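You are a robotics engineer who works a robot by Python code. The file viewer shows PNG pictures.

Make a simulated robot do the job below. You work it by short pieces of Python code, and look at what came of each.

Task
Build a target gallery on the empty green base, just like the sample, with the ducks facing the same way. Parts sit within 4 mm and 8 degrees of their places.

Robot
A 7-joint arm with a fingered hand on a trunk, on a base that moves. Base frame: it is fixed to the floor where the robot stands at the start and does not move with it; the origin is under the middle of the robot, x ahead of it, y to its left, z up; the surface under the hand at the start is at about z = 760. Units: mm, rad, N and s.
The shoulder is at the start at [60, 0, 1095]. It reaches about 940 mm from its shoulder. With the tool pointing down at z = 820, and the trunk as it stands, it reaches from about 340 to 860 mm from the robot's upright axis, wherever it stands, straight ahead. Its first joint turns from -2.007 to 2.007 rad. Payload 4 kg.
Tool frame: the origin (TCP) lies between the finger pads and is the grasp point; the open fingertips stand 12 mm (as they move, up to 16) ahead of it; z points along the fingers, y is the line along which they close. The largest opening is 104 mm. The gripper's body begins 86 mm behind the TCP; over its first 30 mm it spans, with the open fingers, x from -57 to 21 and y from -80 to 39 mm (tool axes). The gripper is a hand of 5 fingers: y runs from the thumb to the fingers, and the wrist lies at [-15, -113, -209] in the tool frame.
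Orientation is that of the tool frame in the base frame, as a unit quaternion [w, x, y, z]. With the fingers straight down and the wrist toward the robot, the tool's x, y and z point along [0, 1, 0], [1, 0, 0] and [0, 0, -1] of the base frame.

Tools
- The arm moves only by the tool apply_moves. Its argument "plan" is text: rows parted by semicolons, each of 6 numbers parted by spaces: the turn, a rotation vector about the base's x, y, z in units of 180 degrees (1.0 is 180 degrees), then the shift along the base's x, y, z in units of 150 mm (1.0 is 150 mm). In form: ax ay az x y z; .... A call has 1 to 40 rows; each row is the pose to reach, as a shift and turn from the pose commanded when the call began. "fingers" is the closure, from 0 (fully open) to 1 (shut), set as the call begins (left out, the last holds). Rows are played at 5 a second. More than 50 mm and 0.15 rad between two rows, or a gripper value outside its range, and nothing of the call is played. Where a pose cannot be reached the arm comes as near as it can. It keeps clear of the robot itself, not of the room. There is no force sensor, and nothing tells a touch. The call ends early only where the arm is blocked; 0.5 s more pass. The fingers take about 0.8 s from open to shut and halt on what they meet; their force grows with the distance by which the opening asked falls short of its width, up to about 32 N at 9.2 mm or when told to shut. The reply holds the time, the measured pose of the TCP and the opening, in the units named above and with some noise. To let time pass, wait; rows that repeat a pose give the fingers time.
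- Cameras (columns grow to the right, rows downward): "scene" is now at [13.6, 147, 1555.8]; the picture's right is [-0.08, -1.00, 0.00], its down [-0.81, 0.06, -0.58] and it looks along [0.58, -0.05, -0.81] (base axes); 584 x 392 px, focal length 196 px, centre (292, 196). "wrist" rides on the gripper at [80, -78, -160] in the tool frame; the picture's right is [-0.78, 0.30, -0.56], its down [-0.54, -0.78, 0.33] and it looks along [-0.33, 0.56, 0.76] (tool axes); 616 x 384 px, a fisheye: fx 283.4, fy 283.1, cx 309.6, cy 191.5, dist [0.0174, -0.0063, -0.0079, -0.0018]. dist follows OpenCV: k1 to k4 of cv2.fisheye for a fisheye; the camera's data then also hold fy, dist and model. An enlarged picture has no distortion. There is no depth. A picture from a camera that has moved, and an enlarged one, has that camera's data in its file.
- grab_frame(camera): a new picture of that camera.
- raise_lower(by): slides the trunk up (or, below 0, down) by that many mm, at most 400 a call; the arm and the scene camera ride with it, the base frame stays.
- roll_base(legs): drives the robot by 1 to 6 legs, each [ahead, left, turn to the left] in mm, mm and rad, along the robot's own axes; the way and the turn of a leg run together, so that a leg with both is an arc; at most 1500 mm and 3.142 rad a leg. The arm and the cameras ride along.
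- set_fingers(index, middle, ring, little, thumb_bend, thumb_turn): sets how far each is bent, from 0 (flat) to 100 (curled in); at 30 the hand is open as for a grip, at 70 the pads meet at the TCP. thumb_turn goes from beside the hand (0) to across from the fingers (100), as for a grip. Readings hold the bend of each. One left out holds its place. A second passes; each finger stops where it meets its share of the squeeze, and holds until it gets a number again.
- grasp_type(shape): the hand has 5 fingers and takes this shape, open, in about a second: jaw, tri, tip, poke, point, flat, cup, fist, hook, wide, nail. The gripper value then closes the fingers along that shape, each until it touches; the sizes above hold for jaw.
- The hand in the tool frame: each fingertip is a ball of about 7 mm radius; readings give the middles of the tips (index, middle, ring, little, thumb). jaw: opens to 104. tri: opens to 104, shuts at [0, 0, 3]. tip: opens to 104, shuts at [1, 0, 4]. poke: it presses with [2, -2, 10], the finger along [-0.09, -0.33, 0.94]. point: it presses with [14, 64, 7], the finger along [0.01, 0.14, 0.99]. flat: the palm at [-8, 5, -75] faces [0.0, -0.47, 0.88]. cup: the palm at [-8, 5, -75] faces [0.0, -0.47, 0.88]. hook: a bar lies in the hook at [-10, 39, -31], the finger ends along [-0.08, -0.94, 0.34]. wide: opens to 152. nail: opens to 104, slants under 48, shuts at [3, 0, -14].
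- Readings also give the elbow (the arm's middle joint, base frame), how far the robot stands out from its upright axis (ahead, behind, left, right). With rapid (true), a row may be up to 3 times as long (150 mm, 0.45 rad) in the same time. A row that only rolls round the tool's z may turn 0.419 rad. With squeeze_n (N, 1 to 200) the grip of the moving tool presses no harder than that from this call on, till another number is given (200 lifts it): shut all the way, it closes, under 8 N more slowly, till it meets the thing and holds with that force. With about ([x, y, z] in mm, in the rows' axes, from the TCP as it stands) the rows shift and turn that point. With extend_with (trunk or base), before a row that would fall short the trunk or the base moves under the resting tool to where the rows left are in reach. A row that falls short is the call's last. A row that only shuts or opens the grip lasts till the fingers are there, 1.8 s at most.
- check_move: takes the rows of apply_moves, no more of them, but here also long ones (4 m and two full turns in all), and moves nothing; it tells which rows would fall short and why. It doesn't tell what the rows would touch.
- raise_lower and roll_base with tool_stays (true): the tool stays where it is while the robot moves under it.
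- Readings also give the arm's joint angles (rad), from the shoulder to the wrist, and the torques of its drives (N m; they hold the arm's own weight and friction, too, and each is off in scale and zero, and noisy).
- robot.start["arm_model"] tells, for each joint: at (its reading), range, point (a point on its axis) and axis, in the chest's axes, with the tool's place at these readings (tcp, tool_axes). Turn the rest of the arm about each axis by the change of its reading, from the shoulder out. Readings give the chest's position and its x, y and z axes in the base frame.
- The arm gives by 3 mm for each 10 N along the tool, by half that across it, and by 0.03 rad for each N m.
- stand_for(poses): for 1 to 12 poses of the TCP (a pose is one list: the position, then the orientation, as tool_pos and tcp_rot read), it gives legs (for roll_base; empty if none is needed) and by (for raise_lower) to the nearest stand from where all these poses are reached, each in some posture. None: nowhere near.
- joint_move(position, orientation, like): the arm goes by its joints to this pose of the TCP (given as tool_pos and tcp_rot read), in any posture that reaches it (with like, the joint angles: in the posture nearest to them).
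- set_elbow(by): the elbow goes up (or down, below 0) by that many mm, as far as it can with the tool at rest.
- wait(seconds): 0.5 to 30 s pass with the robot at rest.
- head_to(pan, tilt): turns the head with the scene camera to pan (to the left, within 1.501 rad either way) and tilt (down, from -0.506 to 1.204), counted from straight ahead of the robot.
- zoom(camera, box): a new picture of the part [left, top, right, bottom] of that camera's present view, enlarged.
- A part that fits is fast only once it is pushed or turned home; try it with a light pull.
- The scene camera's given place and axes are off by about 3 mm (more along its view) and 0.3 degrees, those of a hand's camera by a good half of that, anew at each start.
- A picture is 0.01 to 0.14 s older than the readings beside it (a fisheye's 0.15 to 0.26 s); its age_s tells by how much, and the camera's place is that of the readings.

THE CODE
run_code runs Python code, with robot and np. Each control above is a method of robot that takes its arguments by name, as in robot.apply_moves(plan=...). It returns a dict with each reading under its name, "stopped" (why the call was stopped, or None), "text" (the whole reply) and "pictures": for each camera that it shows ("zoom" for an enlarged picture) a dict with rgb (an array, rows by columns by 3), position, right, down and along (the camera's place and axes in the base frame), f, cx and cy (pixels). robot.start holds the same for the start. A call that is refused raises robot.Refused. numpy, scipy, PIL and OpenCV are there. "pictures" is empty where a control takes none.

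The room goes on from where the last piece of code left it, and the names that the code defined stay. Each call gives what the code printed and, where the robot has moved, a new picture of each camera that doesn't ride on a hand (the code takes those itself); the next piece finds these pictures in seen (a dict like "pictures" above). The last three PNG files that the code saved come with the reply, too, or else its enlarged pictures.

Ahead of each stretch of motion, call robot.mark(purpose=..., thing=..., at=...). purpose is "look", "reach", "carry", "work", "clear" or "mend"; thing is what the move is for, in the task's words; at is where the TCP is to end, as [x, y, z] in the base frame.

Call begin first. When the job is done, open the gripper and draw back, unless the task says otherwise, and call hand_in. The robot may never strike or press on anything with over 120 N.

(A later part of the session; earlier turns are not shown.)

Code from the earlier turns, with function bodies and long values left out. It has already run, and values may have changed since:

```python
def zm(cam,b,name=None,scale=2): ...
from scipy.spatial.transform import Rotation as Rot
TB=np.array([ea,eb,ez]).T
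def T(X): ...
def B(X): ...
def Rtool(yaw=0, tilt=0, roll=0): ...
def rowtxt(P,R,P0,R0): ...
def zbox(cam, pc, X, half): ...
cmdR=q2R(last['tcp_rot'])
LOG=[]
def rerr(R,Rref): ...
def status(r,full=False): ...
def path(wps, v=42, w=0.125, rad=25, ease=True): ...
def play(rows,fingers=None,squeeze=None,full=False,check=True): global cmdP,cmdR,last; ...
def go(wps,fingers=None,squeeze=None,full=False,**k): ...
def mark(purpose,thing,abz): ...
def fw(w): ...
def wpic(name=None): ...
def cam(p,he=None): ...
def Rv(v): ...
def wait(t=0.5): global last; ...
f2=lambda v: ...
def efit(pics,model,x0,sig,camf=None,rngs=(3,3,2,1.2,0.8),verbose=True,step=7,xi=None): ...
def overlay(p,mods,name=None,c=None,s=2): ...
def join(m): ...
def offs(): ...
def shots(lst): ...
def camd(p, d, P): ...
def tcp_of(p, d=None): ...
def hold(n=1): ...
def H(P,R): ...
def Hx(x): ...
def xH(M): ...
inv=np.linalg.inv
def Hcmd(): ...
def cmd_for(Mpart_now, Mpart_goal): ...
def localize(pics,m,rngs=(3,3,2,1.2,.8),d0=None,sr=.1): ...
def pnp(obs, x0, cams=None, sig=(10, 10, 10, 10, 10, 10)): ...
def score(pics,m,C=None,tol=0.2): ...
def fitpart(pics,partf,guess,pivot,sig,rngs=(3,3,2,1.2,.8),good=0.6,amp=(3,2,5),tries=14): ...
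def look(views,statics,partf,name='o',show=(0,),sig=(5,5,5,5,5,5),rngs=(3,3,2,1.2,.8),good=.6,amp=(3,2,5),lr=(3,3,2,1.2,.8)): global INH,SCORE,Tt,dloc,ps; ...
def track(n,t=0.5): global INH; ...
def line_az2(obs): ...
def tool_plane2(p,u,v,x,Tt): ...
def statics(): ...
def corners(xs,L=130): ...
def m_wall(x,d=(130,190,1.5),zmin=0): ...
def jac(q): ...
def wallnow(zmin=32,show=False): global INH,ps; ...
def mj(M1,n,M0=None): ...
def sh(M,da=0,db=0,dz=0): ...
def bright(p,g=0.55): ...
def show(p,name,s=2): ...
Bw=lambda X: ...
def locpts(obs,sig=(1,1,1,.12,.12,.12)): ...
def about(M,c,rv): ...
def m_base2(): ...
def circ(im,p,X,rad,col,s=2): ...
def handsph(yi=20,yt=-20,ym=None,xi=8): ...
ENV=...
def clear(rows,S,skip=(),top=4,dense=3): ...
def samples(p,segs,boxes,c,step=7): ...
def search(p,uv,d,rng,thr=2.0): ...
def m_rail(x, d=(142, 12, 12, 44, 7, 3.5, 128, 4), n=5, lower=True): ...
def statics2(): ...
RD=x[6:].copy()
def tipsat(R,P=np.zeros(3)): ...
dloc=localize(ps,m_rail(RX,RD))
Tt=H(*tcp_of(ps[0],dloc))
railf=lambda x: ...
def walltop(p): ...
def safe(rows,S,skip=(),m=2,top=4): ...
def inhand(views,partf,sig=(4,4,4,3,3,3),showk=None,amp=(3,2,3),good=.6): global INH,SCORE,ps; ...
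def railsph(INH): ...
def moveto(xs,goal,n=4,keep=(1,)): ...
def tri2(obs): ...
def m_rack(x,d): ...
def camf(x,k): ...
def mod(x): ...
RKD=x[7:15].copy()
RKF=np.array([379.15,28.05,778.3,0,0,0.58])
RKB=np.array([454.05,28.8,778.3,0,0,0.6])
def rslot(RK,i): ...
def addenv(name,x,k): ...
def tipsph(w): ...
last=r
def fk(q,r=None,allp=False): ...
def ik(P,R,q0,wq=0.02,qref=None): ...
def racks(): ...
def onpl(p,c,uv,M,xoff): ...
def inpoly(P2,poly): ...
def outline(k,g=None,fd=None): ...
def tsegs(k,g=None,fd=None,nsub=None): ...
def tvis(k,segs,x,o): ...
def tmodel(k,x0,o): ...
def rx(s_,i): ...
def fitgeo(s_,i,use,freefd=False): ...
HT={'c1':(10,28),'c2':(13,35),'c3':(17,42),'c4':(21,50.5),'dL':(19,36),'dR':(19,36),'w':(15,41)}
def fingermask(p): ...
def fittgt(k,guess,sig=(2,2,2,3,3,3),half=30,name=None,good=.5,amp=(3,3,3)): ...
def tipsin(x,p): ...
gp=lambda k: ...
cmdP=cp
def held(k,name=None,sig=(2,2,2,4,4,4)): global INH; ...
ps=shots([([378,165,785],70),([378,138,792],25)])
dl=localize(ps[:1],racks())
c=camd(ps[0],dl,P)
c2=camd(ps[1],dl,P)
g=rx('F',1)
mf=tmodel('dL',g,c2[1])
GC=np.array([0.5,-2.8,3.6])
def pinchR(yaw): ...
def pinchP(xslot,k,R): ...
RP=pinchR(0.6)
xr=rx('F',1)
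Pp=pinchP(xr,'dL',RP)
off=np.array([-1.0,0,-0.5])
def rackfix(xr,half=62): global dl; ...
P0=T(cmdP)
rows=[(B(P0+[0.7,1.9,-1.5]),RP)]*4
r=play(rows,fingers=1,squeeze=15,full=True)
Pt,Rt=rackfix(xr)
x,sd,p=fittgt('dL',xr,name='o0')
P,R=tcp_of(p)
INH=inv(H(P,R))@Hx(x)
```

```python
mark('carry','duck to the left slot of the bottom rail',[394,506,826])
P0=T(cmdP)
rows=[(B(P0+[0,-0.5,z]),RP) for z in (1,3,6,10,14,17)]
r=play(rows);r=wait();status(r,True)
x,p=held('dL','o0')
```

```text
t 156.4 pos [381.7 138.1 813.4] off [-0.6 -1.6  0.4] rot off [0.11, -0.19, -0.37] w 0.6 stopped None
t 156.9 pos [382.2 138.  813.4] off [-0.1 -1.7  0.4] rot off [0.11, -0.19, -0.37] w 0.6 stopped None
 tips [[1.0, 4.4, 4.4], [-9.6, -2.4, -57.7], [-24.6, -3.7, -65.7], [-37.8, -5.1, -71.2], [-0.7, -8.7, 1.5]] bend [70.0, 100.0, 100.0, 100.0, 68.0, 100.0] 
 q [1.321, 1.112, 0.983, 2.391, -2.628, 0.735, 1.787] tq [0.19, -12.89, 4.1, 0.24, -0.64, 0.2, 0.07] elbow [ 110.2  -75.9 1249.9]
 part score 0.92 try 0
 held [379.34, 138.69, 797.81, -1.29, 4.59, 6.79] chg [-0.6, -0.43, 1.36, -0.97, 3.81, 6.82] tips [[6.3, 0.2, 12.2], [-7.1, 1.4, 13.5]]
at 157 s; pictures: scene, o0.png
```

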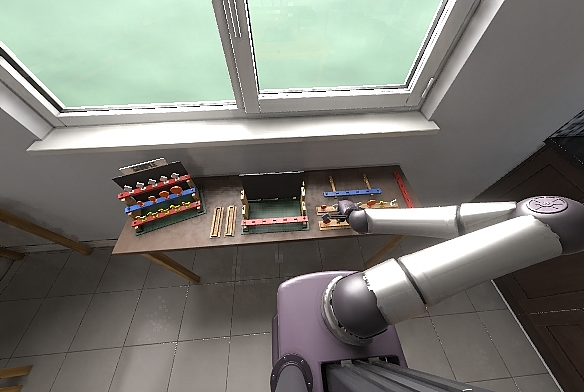

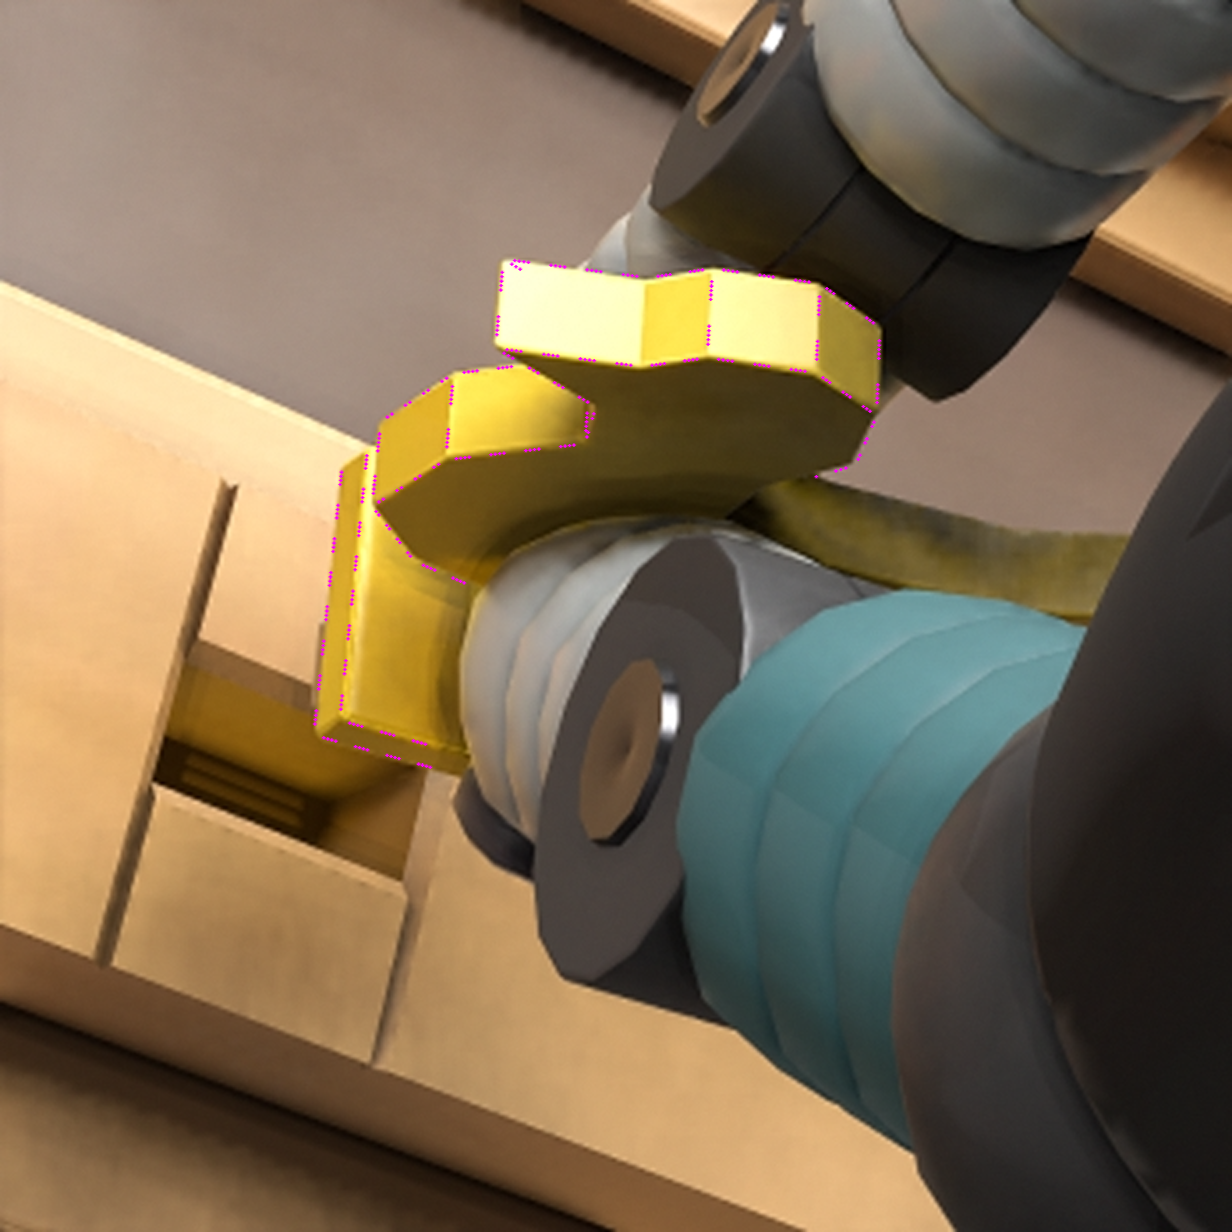

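```python
def railslot(RX_,i,n=5,pt=None):
    pt=pt or RD[3];return xH(Hx(RX_)@H([0,((n-1)/2-i)*pt,0],np.eye(3)))
RB=np.array([394.14,417.2,808.25,0,0,0.15])
xg=railslot(RB,0);Tg=Hx(xg+[0,0,15,0,0,0])@inv(INH);Rg=TB@Tg[:3,:3];print(Tg[:3,3],rerr(Rg,Rtool(0,0,0)))
P0=T(cmdP)
r=go([(P0+[0,0,82],RP)],v=36)
qa=np.array(last['joint angles']);Pe=np.array([385,450,895.])
qb,e=ik(Pe,Rg,[-.4,.6,.1,2.2,.8,-.5,-.4]);print(np.round(qa,2).tolist(),np.round(qb,2).tolist(),e)
rows=[]
for t in np.linspace(0,1,13)[1:]:
    M=fk(qa+(qb-qa)*t);rows.append((B(M[:3,3]),TB@M[:3,:3]))
print([np.round(T(p_)).tolist() for p_,_ in rows])
def tgtsph(k,INH):
    w,h=HT[k];pts=np.array([[0,0,-4,1],[0,0,h/2,1],[0,w-8,h*.6,1],[0,8-w,h*.6,1],[0,0,h-8,1]],float)@INH.T;return np.c_[pts[:,:3],[8,10,9,9,9]]
del ENV['F1']
clear(rows,np.vstack([tipsph(4),tgtsph('dL',INH)]),top=5)
def R2q(R): q=Rot.from_matrix(R).as_quat();return [float(q[3]),float(q[0]),float(q[1]),float(q[2])]
def jmove(Pe,Rg,qb):
    global cmdP,cmdR,last
    r=robot.joint_move(position=[float(v) for v in B(Pe)],orientation=R2q(Rg),like=[float(v) for v in qb]);last=r;cmdP,cmdR=B(Pe),Rg
    status(r,True);return r
```

```text
[395.2 507.5 839.3] [  1.4  -6.9 -12.8]
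t 158.3 pos [383.3 140.5 893.8] off [ 1.   0.8 -1.2] rot off [0.11, -0.19, -0.37] w 0.0 stopped None
[1.42, 0.75, 1.18, 2.43, -2.28, 0.5, 1.72] [-0.57, 0.5, 0.27, 2.2, 1.49, -0.74, -0.64] 4.677001997975065e-05
[[360.0, 195.0, 872.0], [341.0, 248.0, 863.0], [330.0, 299.0, 862.0], [328.0, 346.0, 867.0], [334.0, 387.0, 872.0], [348.0, 421.0, 877.0], [366.0, 447.0, 881.0], [384.0, 464.0, 883.0], [399.0, 471.0, 886.0], [406.0, 470.0, 889.0], [402.0, 462.0, 892.0], [385.0, 450.0, 895.0]]
 clearance [('F0', (30.5, 0.7, [-1, -4, 20])), ('sideR', (46.2, 3.0, [-27, 30, -34])), ('railB', (49.4, 7.7, [-1, -4, 20])), ('pinR1', (51.6, 2.3, [1, 23, -9])), ('pinR2', (56.3, 2.0, [8, 33, -33]))]
at 158 s; pictures: scene
```

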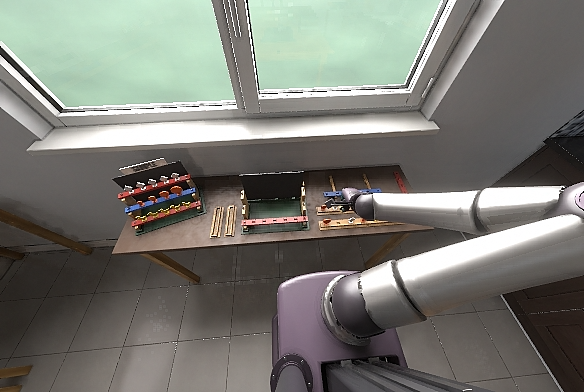

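```python
x,p=held('dL');assert SCORE>0 and score([p],tmodel('dL',x,cam(p)[1])(x))>.6
r=jmove(Pe,Rg,qb);r=wait()
x,p=held('dL','o0');print(last['fingertips'])
```

```text
part score 0.94 try 0
 held [379.86, 139.05, 876.74, -1.24, 3.15, 6.14] chg [0.49, 0.3, -0.01, 0.06, -1.5, -0.65] tips [[6.1, -0.0, 12.0], [-7.5, 0.9, 11.9]]
Traceback (most recent call last):
  File "code116", line 2, in <module>
    r=jmove(Pe,Rg,qb);r=wait()
  File "code115", line 20, in jmove
    r=robot.joint_move(position=[float(v) for v in B(Pe)],orientation=R2q(Rg),like=[float(v) for v in qb]);last=r;cmdP,cmdR=B(Pe),Rg
Refused: it found no way there; nothing moved
at 158 s; pictures: scene, 711_zoom.png
```

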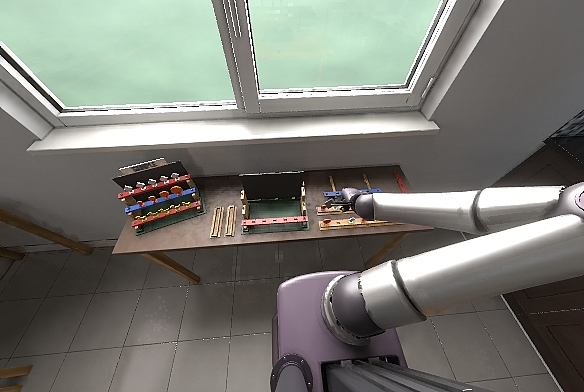

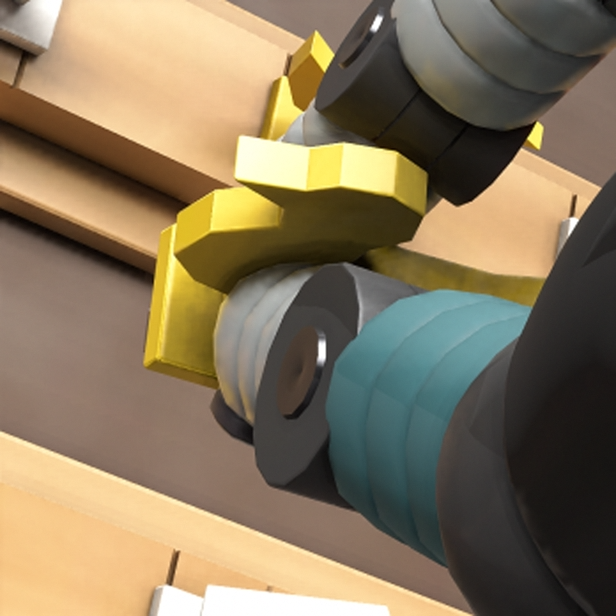

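```python
def tgoal(xg,dz,off=(0,0,0)):
    Tg=Hx(np.array(xg)+[0,0,dz,0,0,0])@inv(INH);return Tg[:3,3]-np.array(off),TB@Tg[:3,:3]
Pg,Rg=tgoal(xg,15.5)
rows=path([([385,300,893],Rg),(Pg+[0,-15,40],Rg),(Pg,Rg)],v=40,rad=40)
safe(rows,np.vstack([tipsph(4),tgtsph('dL',INH)]))
r=play(rows);r=wait();status(r,True)
def tlook(k,railm,xg,name='o0',extra=None,half=58):
    # target in hand and the rail, from the same camera place
    global INH,ps,dloc,Tt
    x,p=held(k)
    ti=tipsin(x,p);e=(ti[0,0]+ti[1,0])/2+1.1;ray=x[:3]-cam(p)[1];ray/=np.linalg.norm(ray);n=Rv(x[3:])[:,0]
    x[:3]+=0.6*ray*e/(ray@n);P,R=tcp_of(p);INH=inv(H(P,R))@Hx(x)
    s=np.sign(R[1,0])
    W=wpic();ps=[zm('wrist',zbox('wrist',W,xg[:3]+[0,22*s,0],half))]+([zm('wrist',zbox('wrist',W,*extra))] if extra else [])
    for q in ps: fingermask(q)
    P,R=tcp_of(ps[0]);xt=xH(H(P,R)@INH);w,h=HT[k]
    occ=[(Rv(x[3:]),x[:3],np.array([-7,-10,-8.]),np.array([7,10,3.])),(Rv(x[3:]),x[:3],np.array([-2.5,-w,0.]),np.array([2.5,w,h]))]
    dloc=localize(ps,(railm[0],railm[1]+occ+OCC));Tt=H(*tcp_of(ps[0],dloc));xs=xH(Tt@INH)
    rel=xH(inv(Hx(xg))@Hx(xs));tab=(inv(Hx(xg))@Hx(xs)@[0,0,-8,1])[:3]
    print(' depth fix %.1f'%(0.6*e/(ray@n)),'rel to slot',f2(rel),'tab tip',f2(tab))
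    if name:
        c=camd(ps[0],dloc,P);overlay(ps[0],[(railm[0],railm[1]+occ+OCC),tmodel(k,xs,c[1])(xs)],name,c)
    return xs
OCC=[]
RBm=join([m_rail(RB,RD,5)])
xs=tlook('dL',RBm,xg);print(last['fingertips'])
S_=robot.grab_frame(camera='scene')['pictures']['scene'];p=zm('scene',zbox('scene',S_,xs[:3],24),'sz')
```

```text
clearance [('railB', (3.4, 11.7, [-1, -3, 20])), ('sideL', (20.6, 11.7, [11, -3, -6])), ('pinL1', (26.0, 11.7, [-1, -3, 20])), ('pinL2', (28.8, 11.7, [8, 33, -33]))]
t 161.9 pos [395.2 506.8 840.2] off [ 0.1 -0.5  0.5] rot off [-0.13, 0.06, -0.19] w 0.0 stopped None
t 162.4 pos [395.2 506.8 840.3] off [ 0.1 -0.5  0.6] rot off [-0.13, 0.06, -0.19] w 0.0 stopped None
 tips [[1.0, 4.4, 4.4], [-9.6, -2.4, -57.7], [-24.6, -3.7, -65.7], [-37.8, -5.1, -71.2], [0.2, -9.3, 2.9]] bend [70.0, 100.0, 100.0, 100.0, 69.0, 100.0] 
 q [-0.028, 1.157, 1.084, 2.025, -2.0, 1.417, 2.361] tq [-0.03, -16.18, 4.99, -1.8, -0.78, 0.64, 0.05] elbow [ 350.6  235.8 1236.1]
 part score 0.94 try 0
 held [392.78, 508.09, 824.48, 0.36, -0.4, -1.97] chg [0.07, 0.58, 0.26, 0.28, -0.55, -2.05] tips [[6.2, -0.3, 11.7], [-7.5, 1.3, 12.1]]
 fit n,med mm: [(205, 0.04)]
 loc corr [1.18, -0.32, 0.96, 0.01, -0.05, -0.01] true tcp [395.1 507.1 841.2] true-cmd [ 0.  -0.2  1.4] rot [0.1, 0.11, -0.09]
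 depth fix 0.7 rel to slot [0.31, 0.11, 16.64, 0.37, -0.44, -2.13] tab tip [0.37, 0.16, 8.64]
[[1.0, 4.4, 4.4], [-9.6, -2.4, -57.7], [-24.6, -3.7, -65.7], [-37.8, -5.1, -71.2], [0.2, -9.3, 2.9]]
at 162 s; pictures: scene, o0.png, sz.png
```

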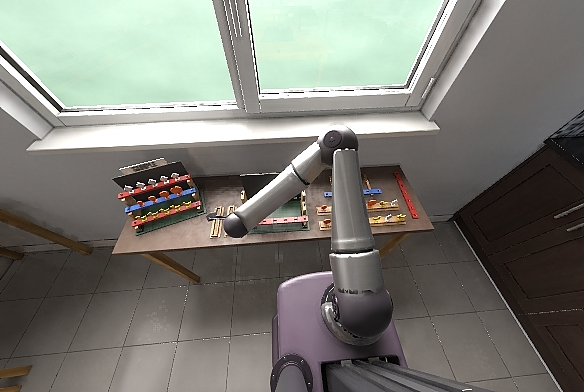

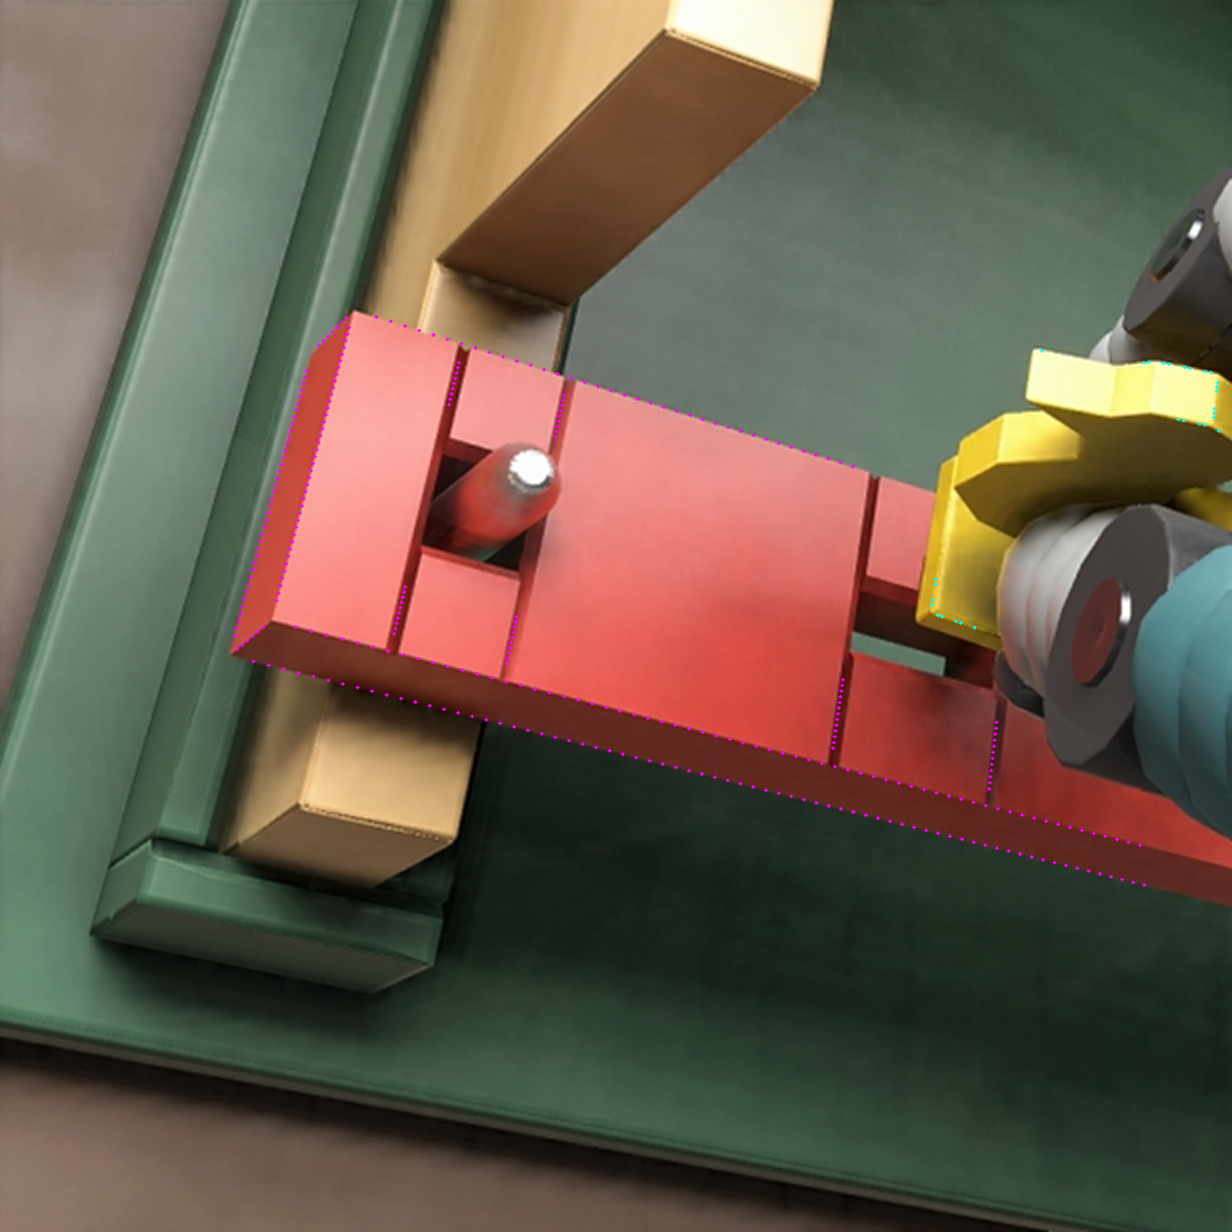

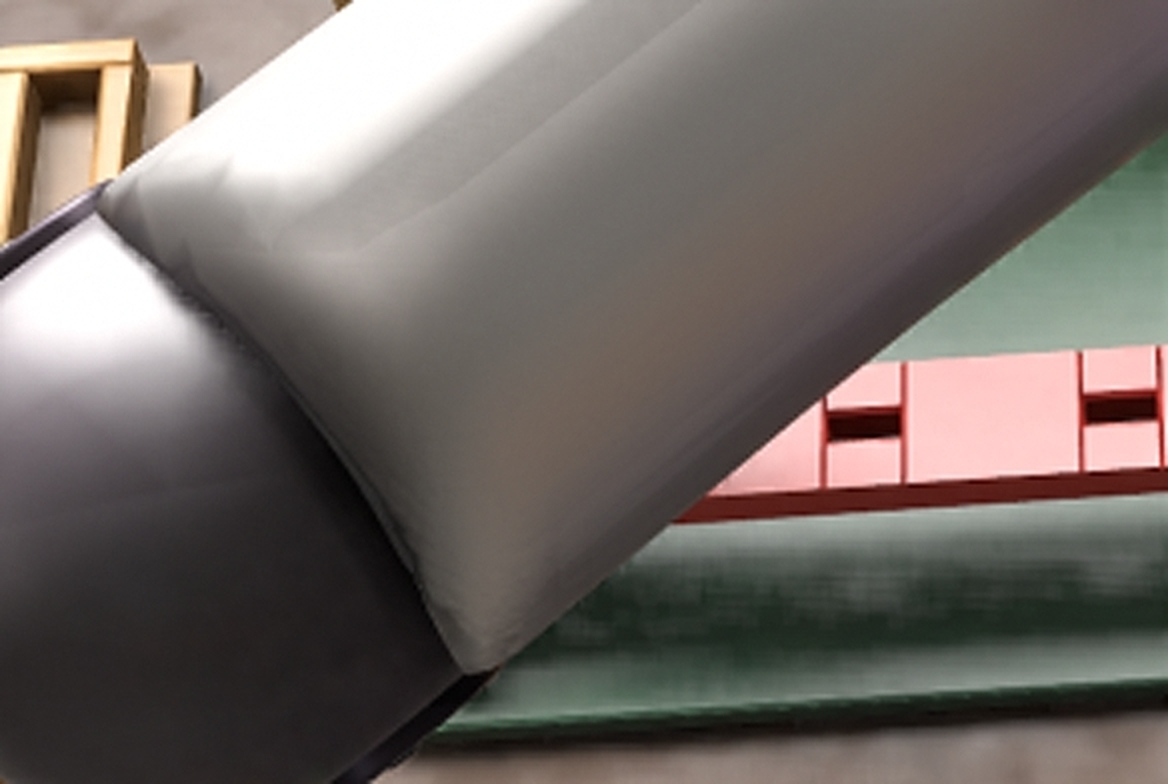

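```python
def insert_rows(xs,xg,dz=0.6):
    M1=cmd_for(Hx(xs),Hx(np.array(xg)+[0,0,dz,0,0,0]));M0=Hcmd();d=M0[2,3]-M1[2,3];rows=[]
    rv=Rot.from_matrix(M1[:3,:3]@M0[:3,:3].T).as_rotvec()
    for f,g in ((.55,.08),(1,.22),(1,.4),(1,.6),(1,.8),(1,.94),(1,1)):
        p_=M0[:3,3]+f*(M1[:3,3]-M0[:3,3]);p_[2]=M0[2,3]-g*d;rows.append((B(p_),TB@Rot.from_rotvec(rv*f).as_matrix()@M0[:3,:3]))
    return rows
r=play(insert_rows(xs,xg));r=wait()
xs=tlook('dL',RBm,xg);print(last['fingertips'])
```

```text
t 164.0 pos [396.1 505.4 826.1] off [ 1.2 -1.9  2.4] rot off [0.04, -0.16, 0.04] w 0.0 stopped None
 part score 0.97 try 0
 held [394.57, 507.0, 809.61, -0.48, -0.26, -0.38] chg [-0.15, 0.22, 0.81, -0.29, 0.05, -0.68] tips [[6.0, -0.2, 11.5], [-7.7, 1.3, 11.8]]
 fit n,med mm: [(186, 0.03)]
 loc corr [-1.04, 1.1, 0.97, -0.02, -0.02, 0.09] true tcp [394.6 507.7 826. ] true-cmd [-0.3  0.4  2.4] rot [-0.12, -0.22, 0.15]
 depth fix 0.5 rel to slot [-0.19, 0.52, 1.95, -0.5, -0.28, -0.44] tab tip [-0.15, 0.45, -6.05]
[[1.0, 4.4, 4.4], [-9.6, -2.4, -57.7], [-24.6, -3.7, -65.7], [-37.8, -5.1, -71.2], [0.2, -9.3, 2.9]]
at 164 s; pictures: scene, o0.png
```

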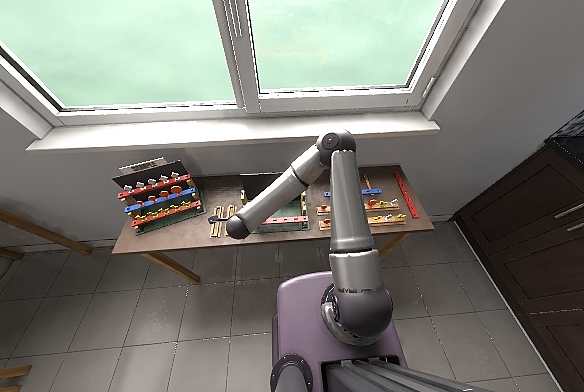

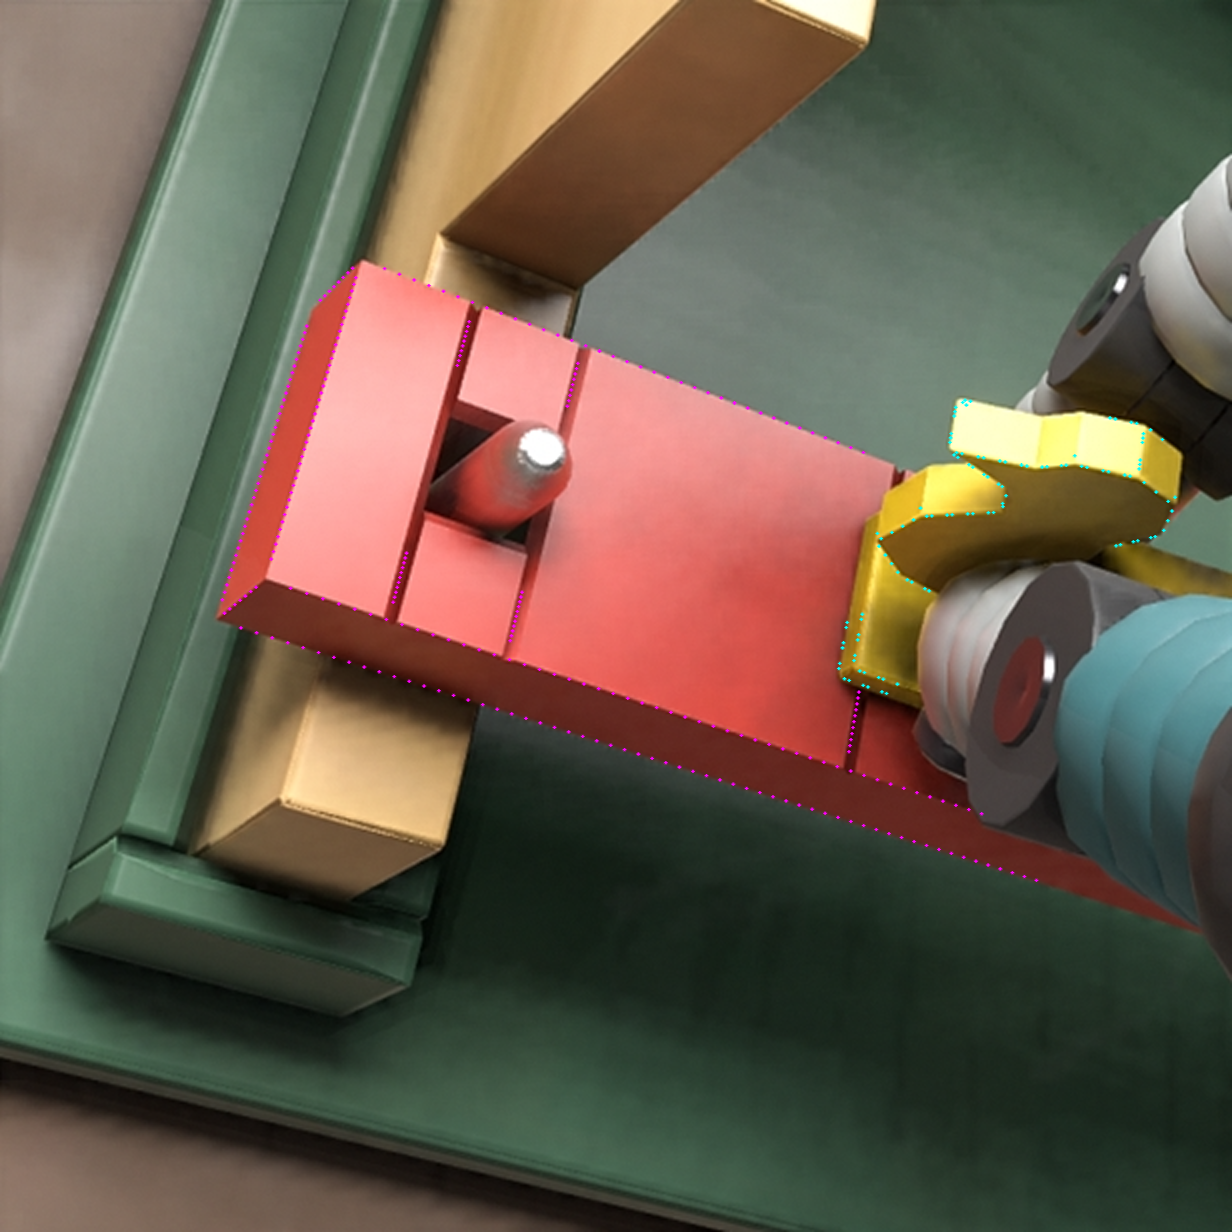

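```python
YO,TO=-9.5,-4.0
def pinchR(yaw): return Rtool(yaw+YO,TO,0)
def yawpath(wps,**k):
    # wps: (abz,yaw,tilt); long turns are split so that they go the way that is meant
    out=[];prev=wps[0]
    for w_ in wps[1:]:
        n=max(1,int(np.ceil(abs(w_[1]-prev[1])/80)))
        for j in range(1,n+1):
            t=j/n;out.append((np.array(prev[0])*(1-t)+np.array(w_[0])*t,Rtool(prev[1]*(1-t)+w_[1]*t,prev[2]*(1-t)+w_[2]*t,0)))
        prev=w_
    return out
def chk(rows):
    c=robot.check_move(plan='; '.join(rowtxt(P,R,cmdP,cmdR) for P,R in rows));t=c['text'];print(len(rows),'rows:',t.split('\nfingertips')[0][:500]);return 'every row is in reach' in t
addenv('D0',xg,'dL')
xr=rslot(RKB,2);k='dR';xd=rx('B',2)
RP=pinchR(0.6-180);Pp=pinchP(xd,k,RP);print(Pp)
P0=T(cmdP)
wps=[(P0+[0,0,28],cmdR)]+yawpath([(P0+[0,0,28],-12,-5),([392,440,895],-25,-5),([400,215,900],-120,-4),(Pp+[0,0,62],0.6-180+YO,TO)])+[(Pp,RP)]
rows=hold(2)+path(wps,v=42,w=0.14,rad=30)
clear(rows,tipsph(22),skip=('B2','D0'),top=5);chk(rows)
```

```text
[451.1  83.7 797.1]
 clearance [('railB', (4.7, 1.7, [0, -18, 3])), ('rackB', (7.3, 28.7, [0, -18, 3])), ('B1', (8.2, 28.7, [-27, 8, -32])), ('table', (23.8, 28.7, [0, -18, 3])), ('sideL', (23.8, 0.0, [6, 37, -25]))]
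29 rows: every row is in reach
at 164 s; pictures: scene
```

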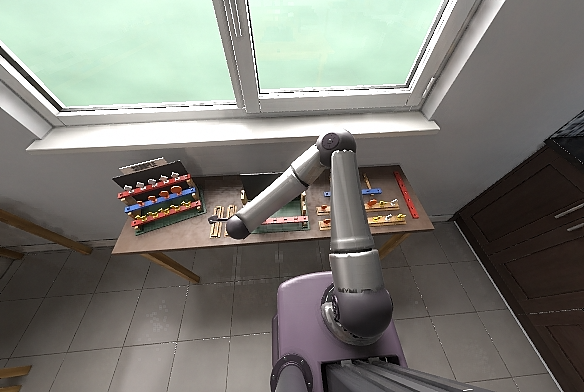

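```python
mark('reach','duck facing right',Pp)
r=play(rows,fingers=fw(22));r=wait();status(r,True)
def pickfix(k,xd,Pp,name='o0'):
    Pt,Rt=rackfix(xd);e1=Pt-Pp
    x,sd,p=fittgt(k,xd,sig=(2,2,2,.7,.7,3),name=name);P,R=tcp_of(p)
    e2=P+R@GC-(Hx(x)@np.r_[gp(k),1])[:3]
    print(' err rack',f2(e1),'err part',f2(e2),'yaw',f2([x[5]]));return e1,e2
e1,e2=pickfix(k,xd,Pp)
S_=robot.grab_frame(camera='scene')['pictures']['scene'];p=zm('scene',zbox('scene',S_,[394,470,820],30),'sz')
```

```text
t 171.8 pos [451.1  82.2 797.1] off [ 0.  -1.5  0. ] rot off [-0.08, -0.08, -0.15] w 24.2 stopped None
t 172.3 pos [451.   82.4 796.8] off [-0.  -1.3 -0.3] rot off [-0.08, -0.08, -0.15] w 24.2 stopped None
 tips [[0.4, 18.0, 4.0], [-8.8, -4.2, -46.4], [-25.1, -6.0, -55.6], [-36.1, -8.3, -61.6], [-0.2, -19.6, 2.9]] bend [61.0, 93.0, 95.0, 96.0, 61.0, 100.0] 
 q [0.159, 1.138, -0.19, 1.218, 0.08, 1.504, 2.965] tq [-0.12, -21.24, -1.83, -4.36, -0.13, 0.78, 0.08] elbow [ 345.4  176.4 1241.5]
 fit n,med mm: [(400, 0.21)]
 loc corr [1.34, 1.66, 1.95, 0.0, 0.12, -0.01] true tcp [452.5  83.2 799.4] true-cmd [ 1.4 -0.5  2.3] rot [-0.13, -0.04, -0.11]
 part score 0.86 try 0
 err rack [1.43, -0.46, 2.33] err part [1.01, 0.47, -0.2] yaw [-178.97]
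at 172 s; pictures: scene, o0.png, sz.png
```

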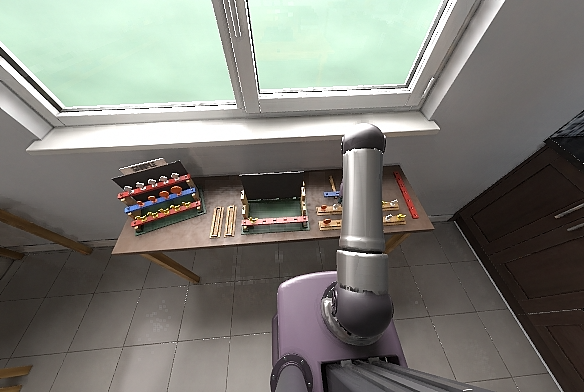

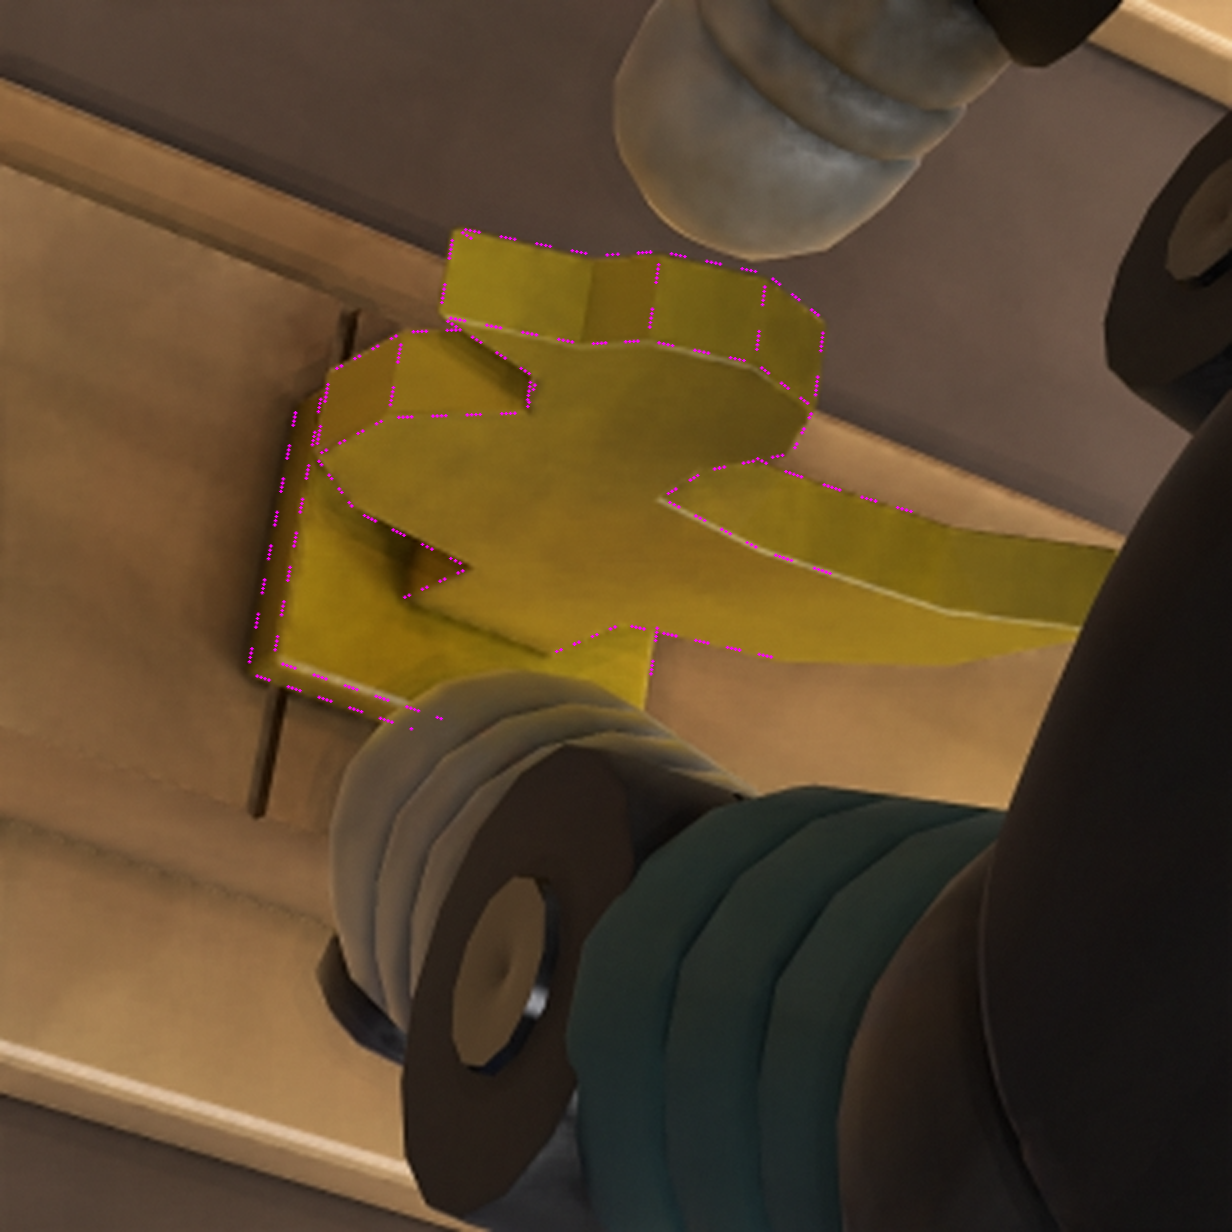

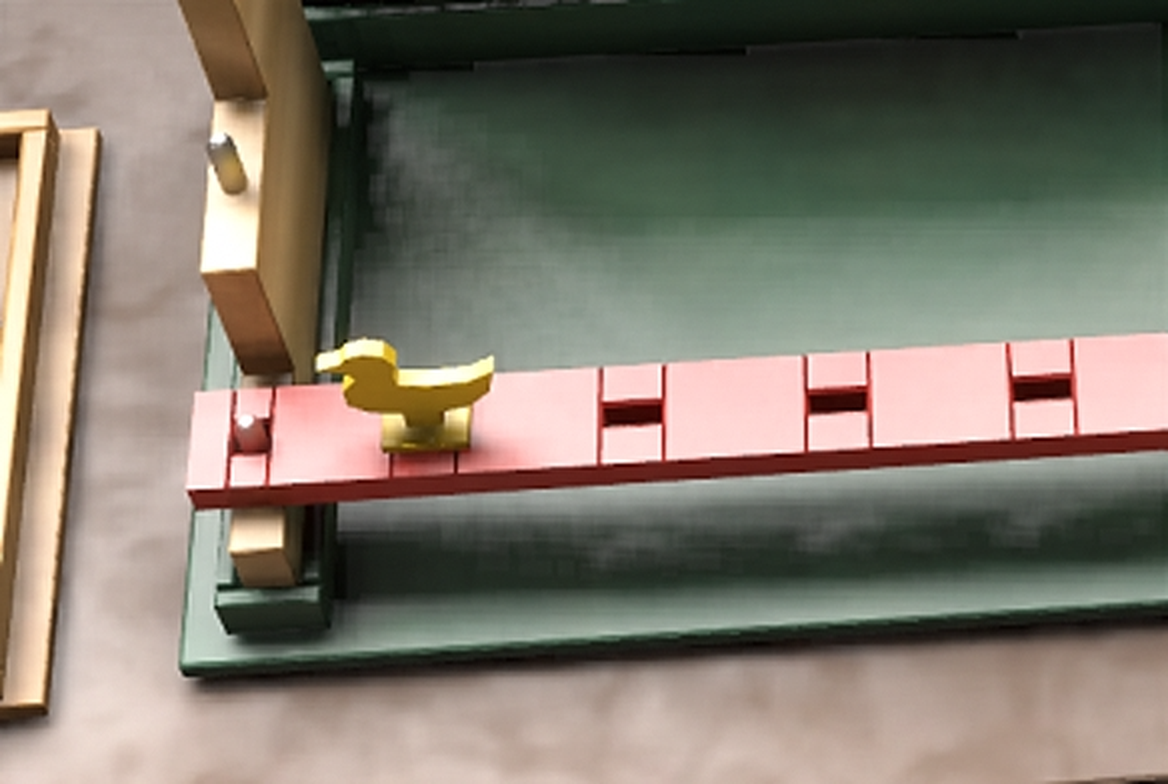

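```python
def pick(k,xd,e,thing,dest,name='o0'):
    global INH
    P1=T(cmdP)-e;R_=cmdR
    play([(B(P1),R_)]*4,fingers=1,squeeze=15)
    x,sd,p=fittgt(k,xd);P,R=tcp_of(p);INH=inv(H(P,R))@Hx(x);print(' pinched',f2(x),np.round(tipsin(x,p),1).tolist())
    mark('carry',thing,dest)
    play([(B(P1+[0,0,z]),R_) for z in (1,3,6,10,15,20)])
    x,p=held(k,name,sig=(2,2,2,5,5,6));s=score([p],tmodel(k,x,cam(p)[1])(x));print(' score',round(s,2),last['fingertips'][0],last['fingertips'][4]);return x,s
xg=railslot(RB,1)
x,s=pick(k,xd,(e1+e2)/2,'duck to the second slot of the bottom rail',xg[:3]+[0,0,18])
```

```text
t 173.7 pos [448.9  83.2 795.9] off [-0.9 -0.5 -0.1] rot off [-0.08, -0.08, -0.15] w 0.0 stopped None
 part score 0.43 try 0
 pinched [449.93, 82.67, 777.94, -3.22, 1.05, -177.7] [[7.0, 0.2, 13.3], [-8.8, 1.1, 15.7]]
t 175.5 pos [450.2  81.  815.6] off [ 0.4 -2.7 -0.4] rot off [-0.07, -0.24, -0.3] w 2.9 stopped None
 part score 0.41 try 7
 held [450.68, 81.58, 797.7, -3.23, -0.49, -176.49] chg [-0.61, 0.23, 0.59, -0.22, -1.39, 1.24] tips [[5.9, 0.9, 15.3], [-7.4, 1.9, 15.8]]
 score 0.41 [1.7, 5.0, 2.9] [-0.2, -8.2, 2.0]
at 175 s; pictures: scene, o0.png
```

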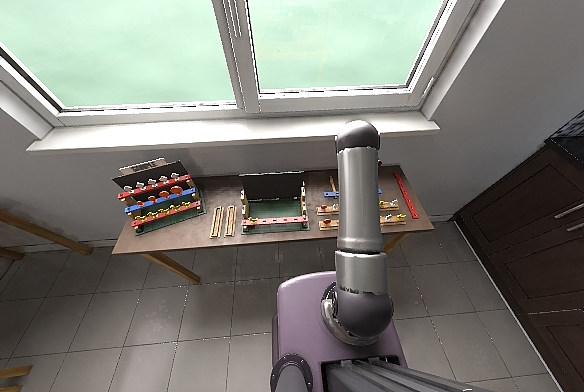

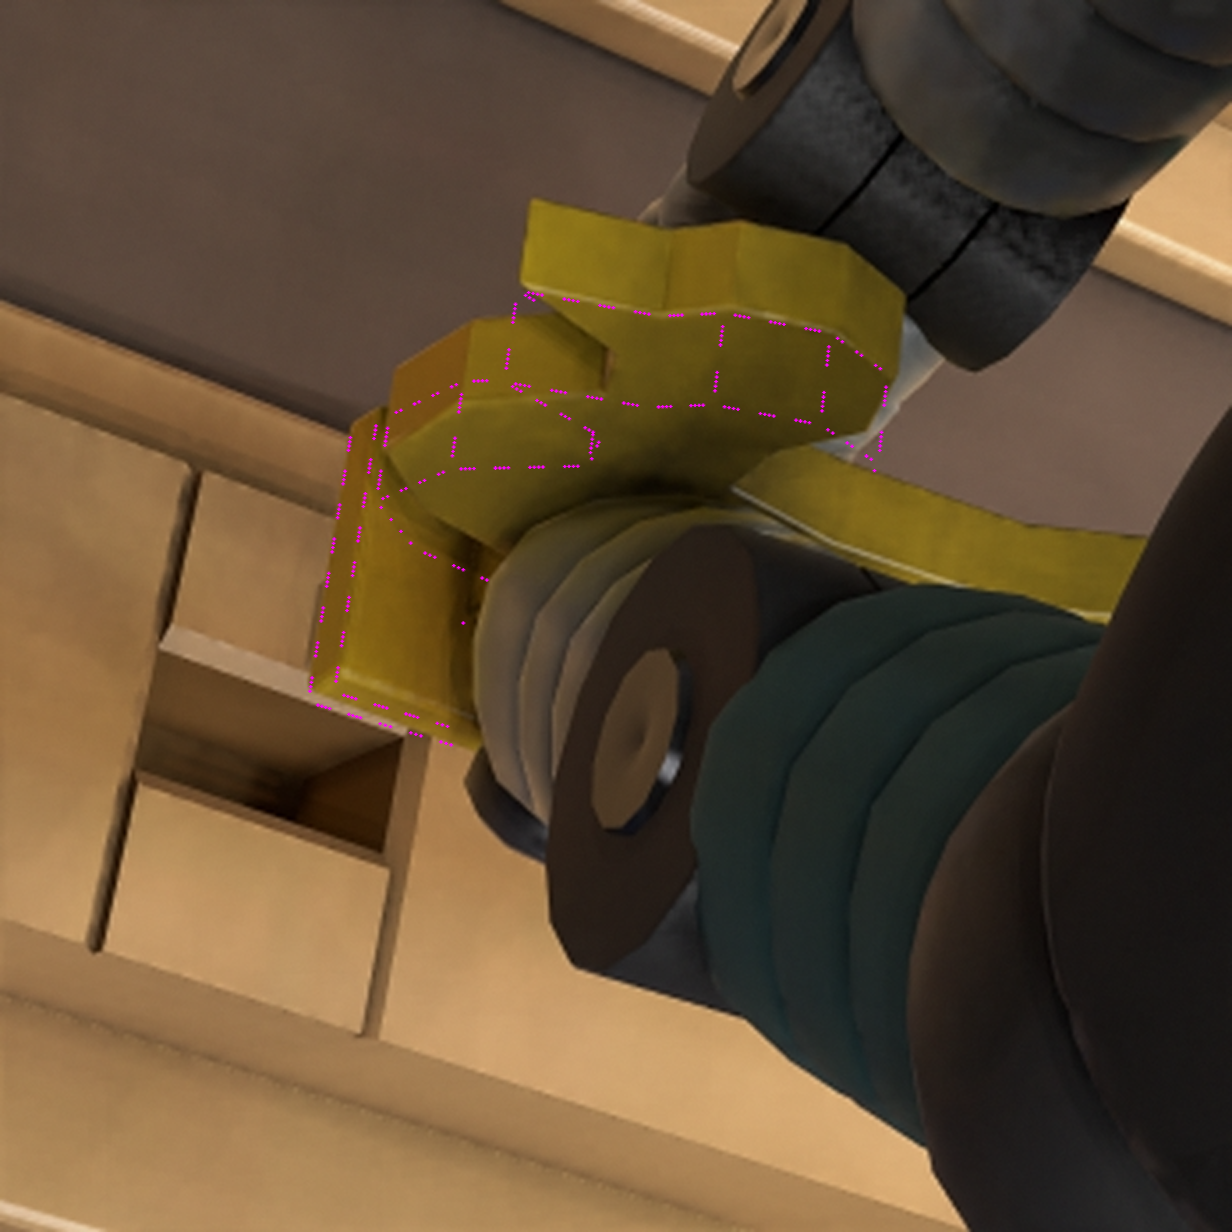

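```python
def fittgt(k,guess,sig=(2,2,2,3,3,3),half=30,name=None,good=.8,amp=(3,3,3),p=None,tries=30):
    global SCORE
    if p is None: p=shots([((Hx(guess)@[0,0,14,1])[:3],half if k!='c4' else 36)])[0];fingermask(p)
    o=cam(p)[1];mf=tmodel(k,guess,o);piv=(Hx(guess)@np.r_[gp(k),1])[:3];rs=np.random.RandomState(2);best=None
    for i in range(tries):
        f=min(1.6,.5+i*.08)*(i>0);r=rs.uniform(-1,1,3)*np.minimum(np.array(sig[3:])*1.3,4)*f;t=rs.uniform(-1,1,3)*[1.8,1.8,0]*f
        g=xH(H(piv+t,np.eye(3))@H([0,0,0],Rv(r))@H(-piv,np.eye(3))@Hx(guess))
        x,sd=efit([p],mf,guess,sig,rngs=(2,1.5,1,.6),xi=g,verbose=False);s=score([p],mf(x))
        if best is None or s>best[0]: best=(s,x,i)
        if best[0]>good: break
    x=best[1];mf=tmodel(k,x,o);x,sd=efit([p],mf,x,sig,rngs=(.8,.5,.4),xi=x,verbose=False);SCORE=score([p],mf(x));print(' score %.2f try %d'%(SCORE,best[2]),end='')
    if name: overlay(p,[mf(x)],name)
    return x,sd,p
r=wait()
x,p=held(k,'o0',sig=(3,3,2,5,5,6))
```

```text
score 0.78 try 9 held [450.97, 80.7, 799.88, 4.24, -0.73, -180.1] chg [0.48, -1.27, 1.85, 7.5, -0.24, -3.61] tips [[5.1, -0.0, 13.9], [-8.2, 0.1, 13.3]]
at 176 s; pictures: scene, o0.png
```

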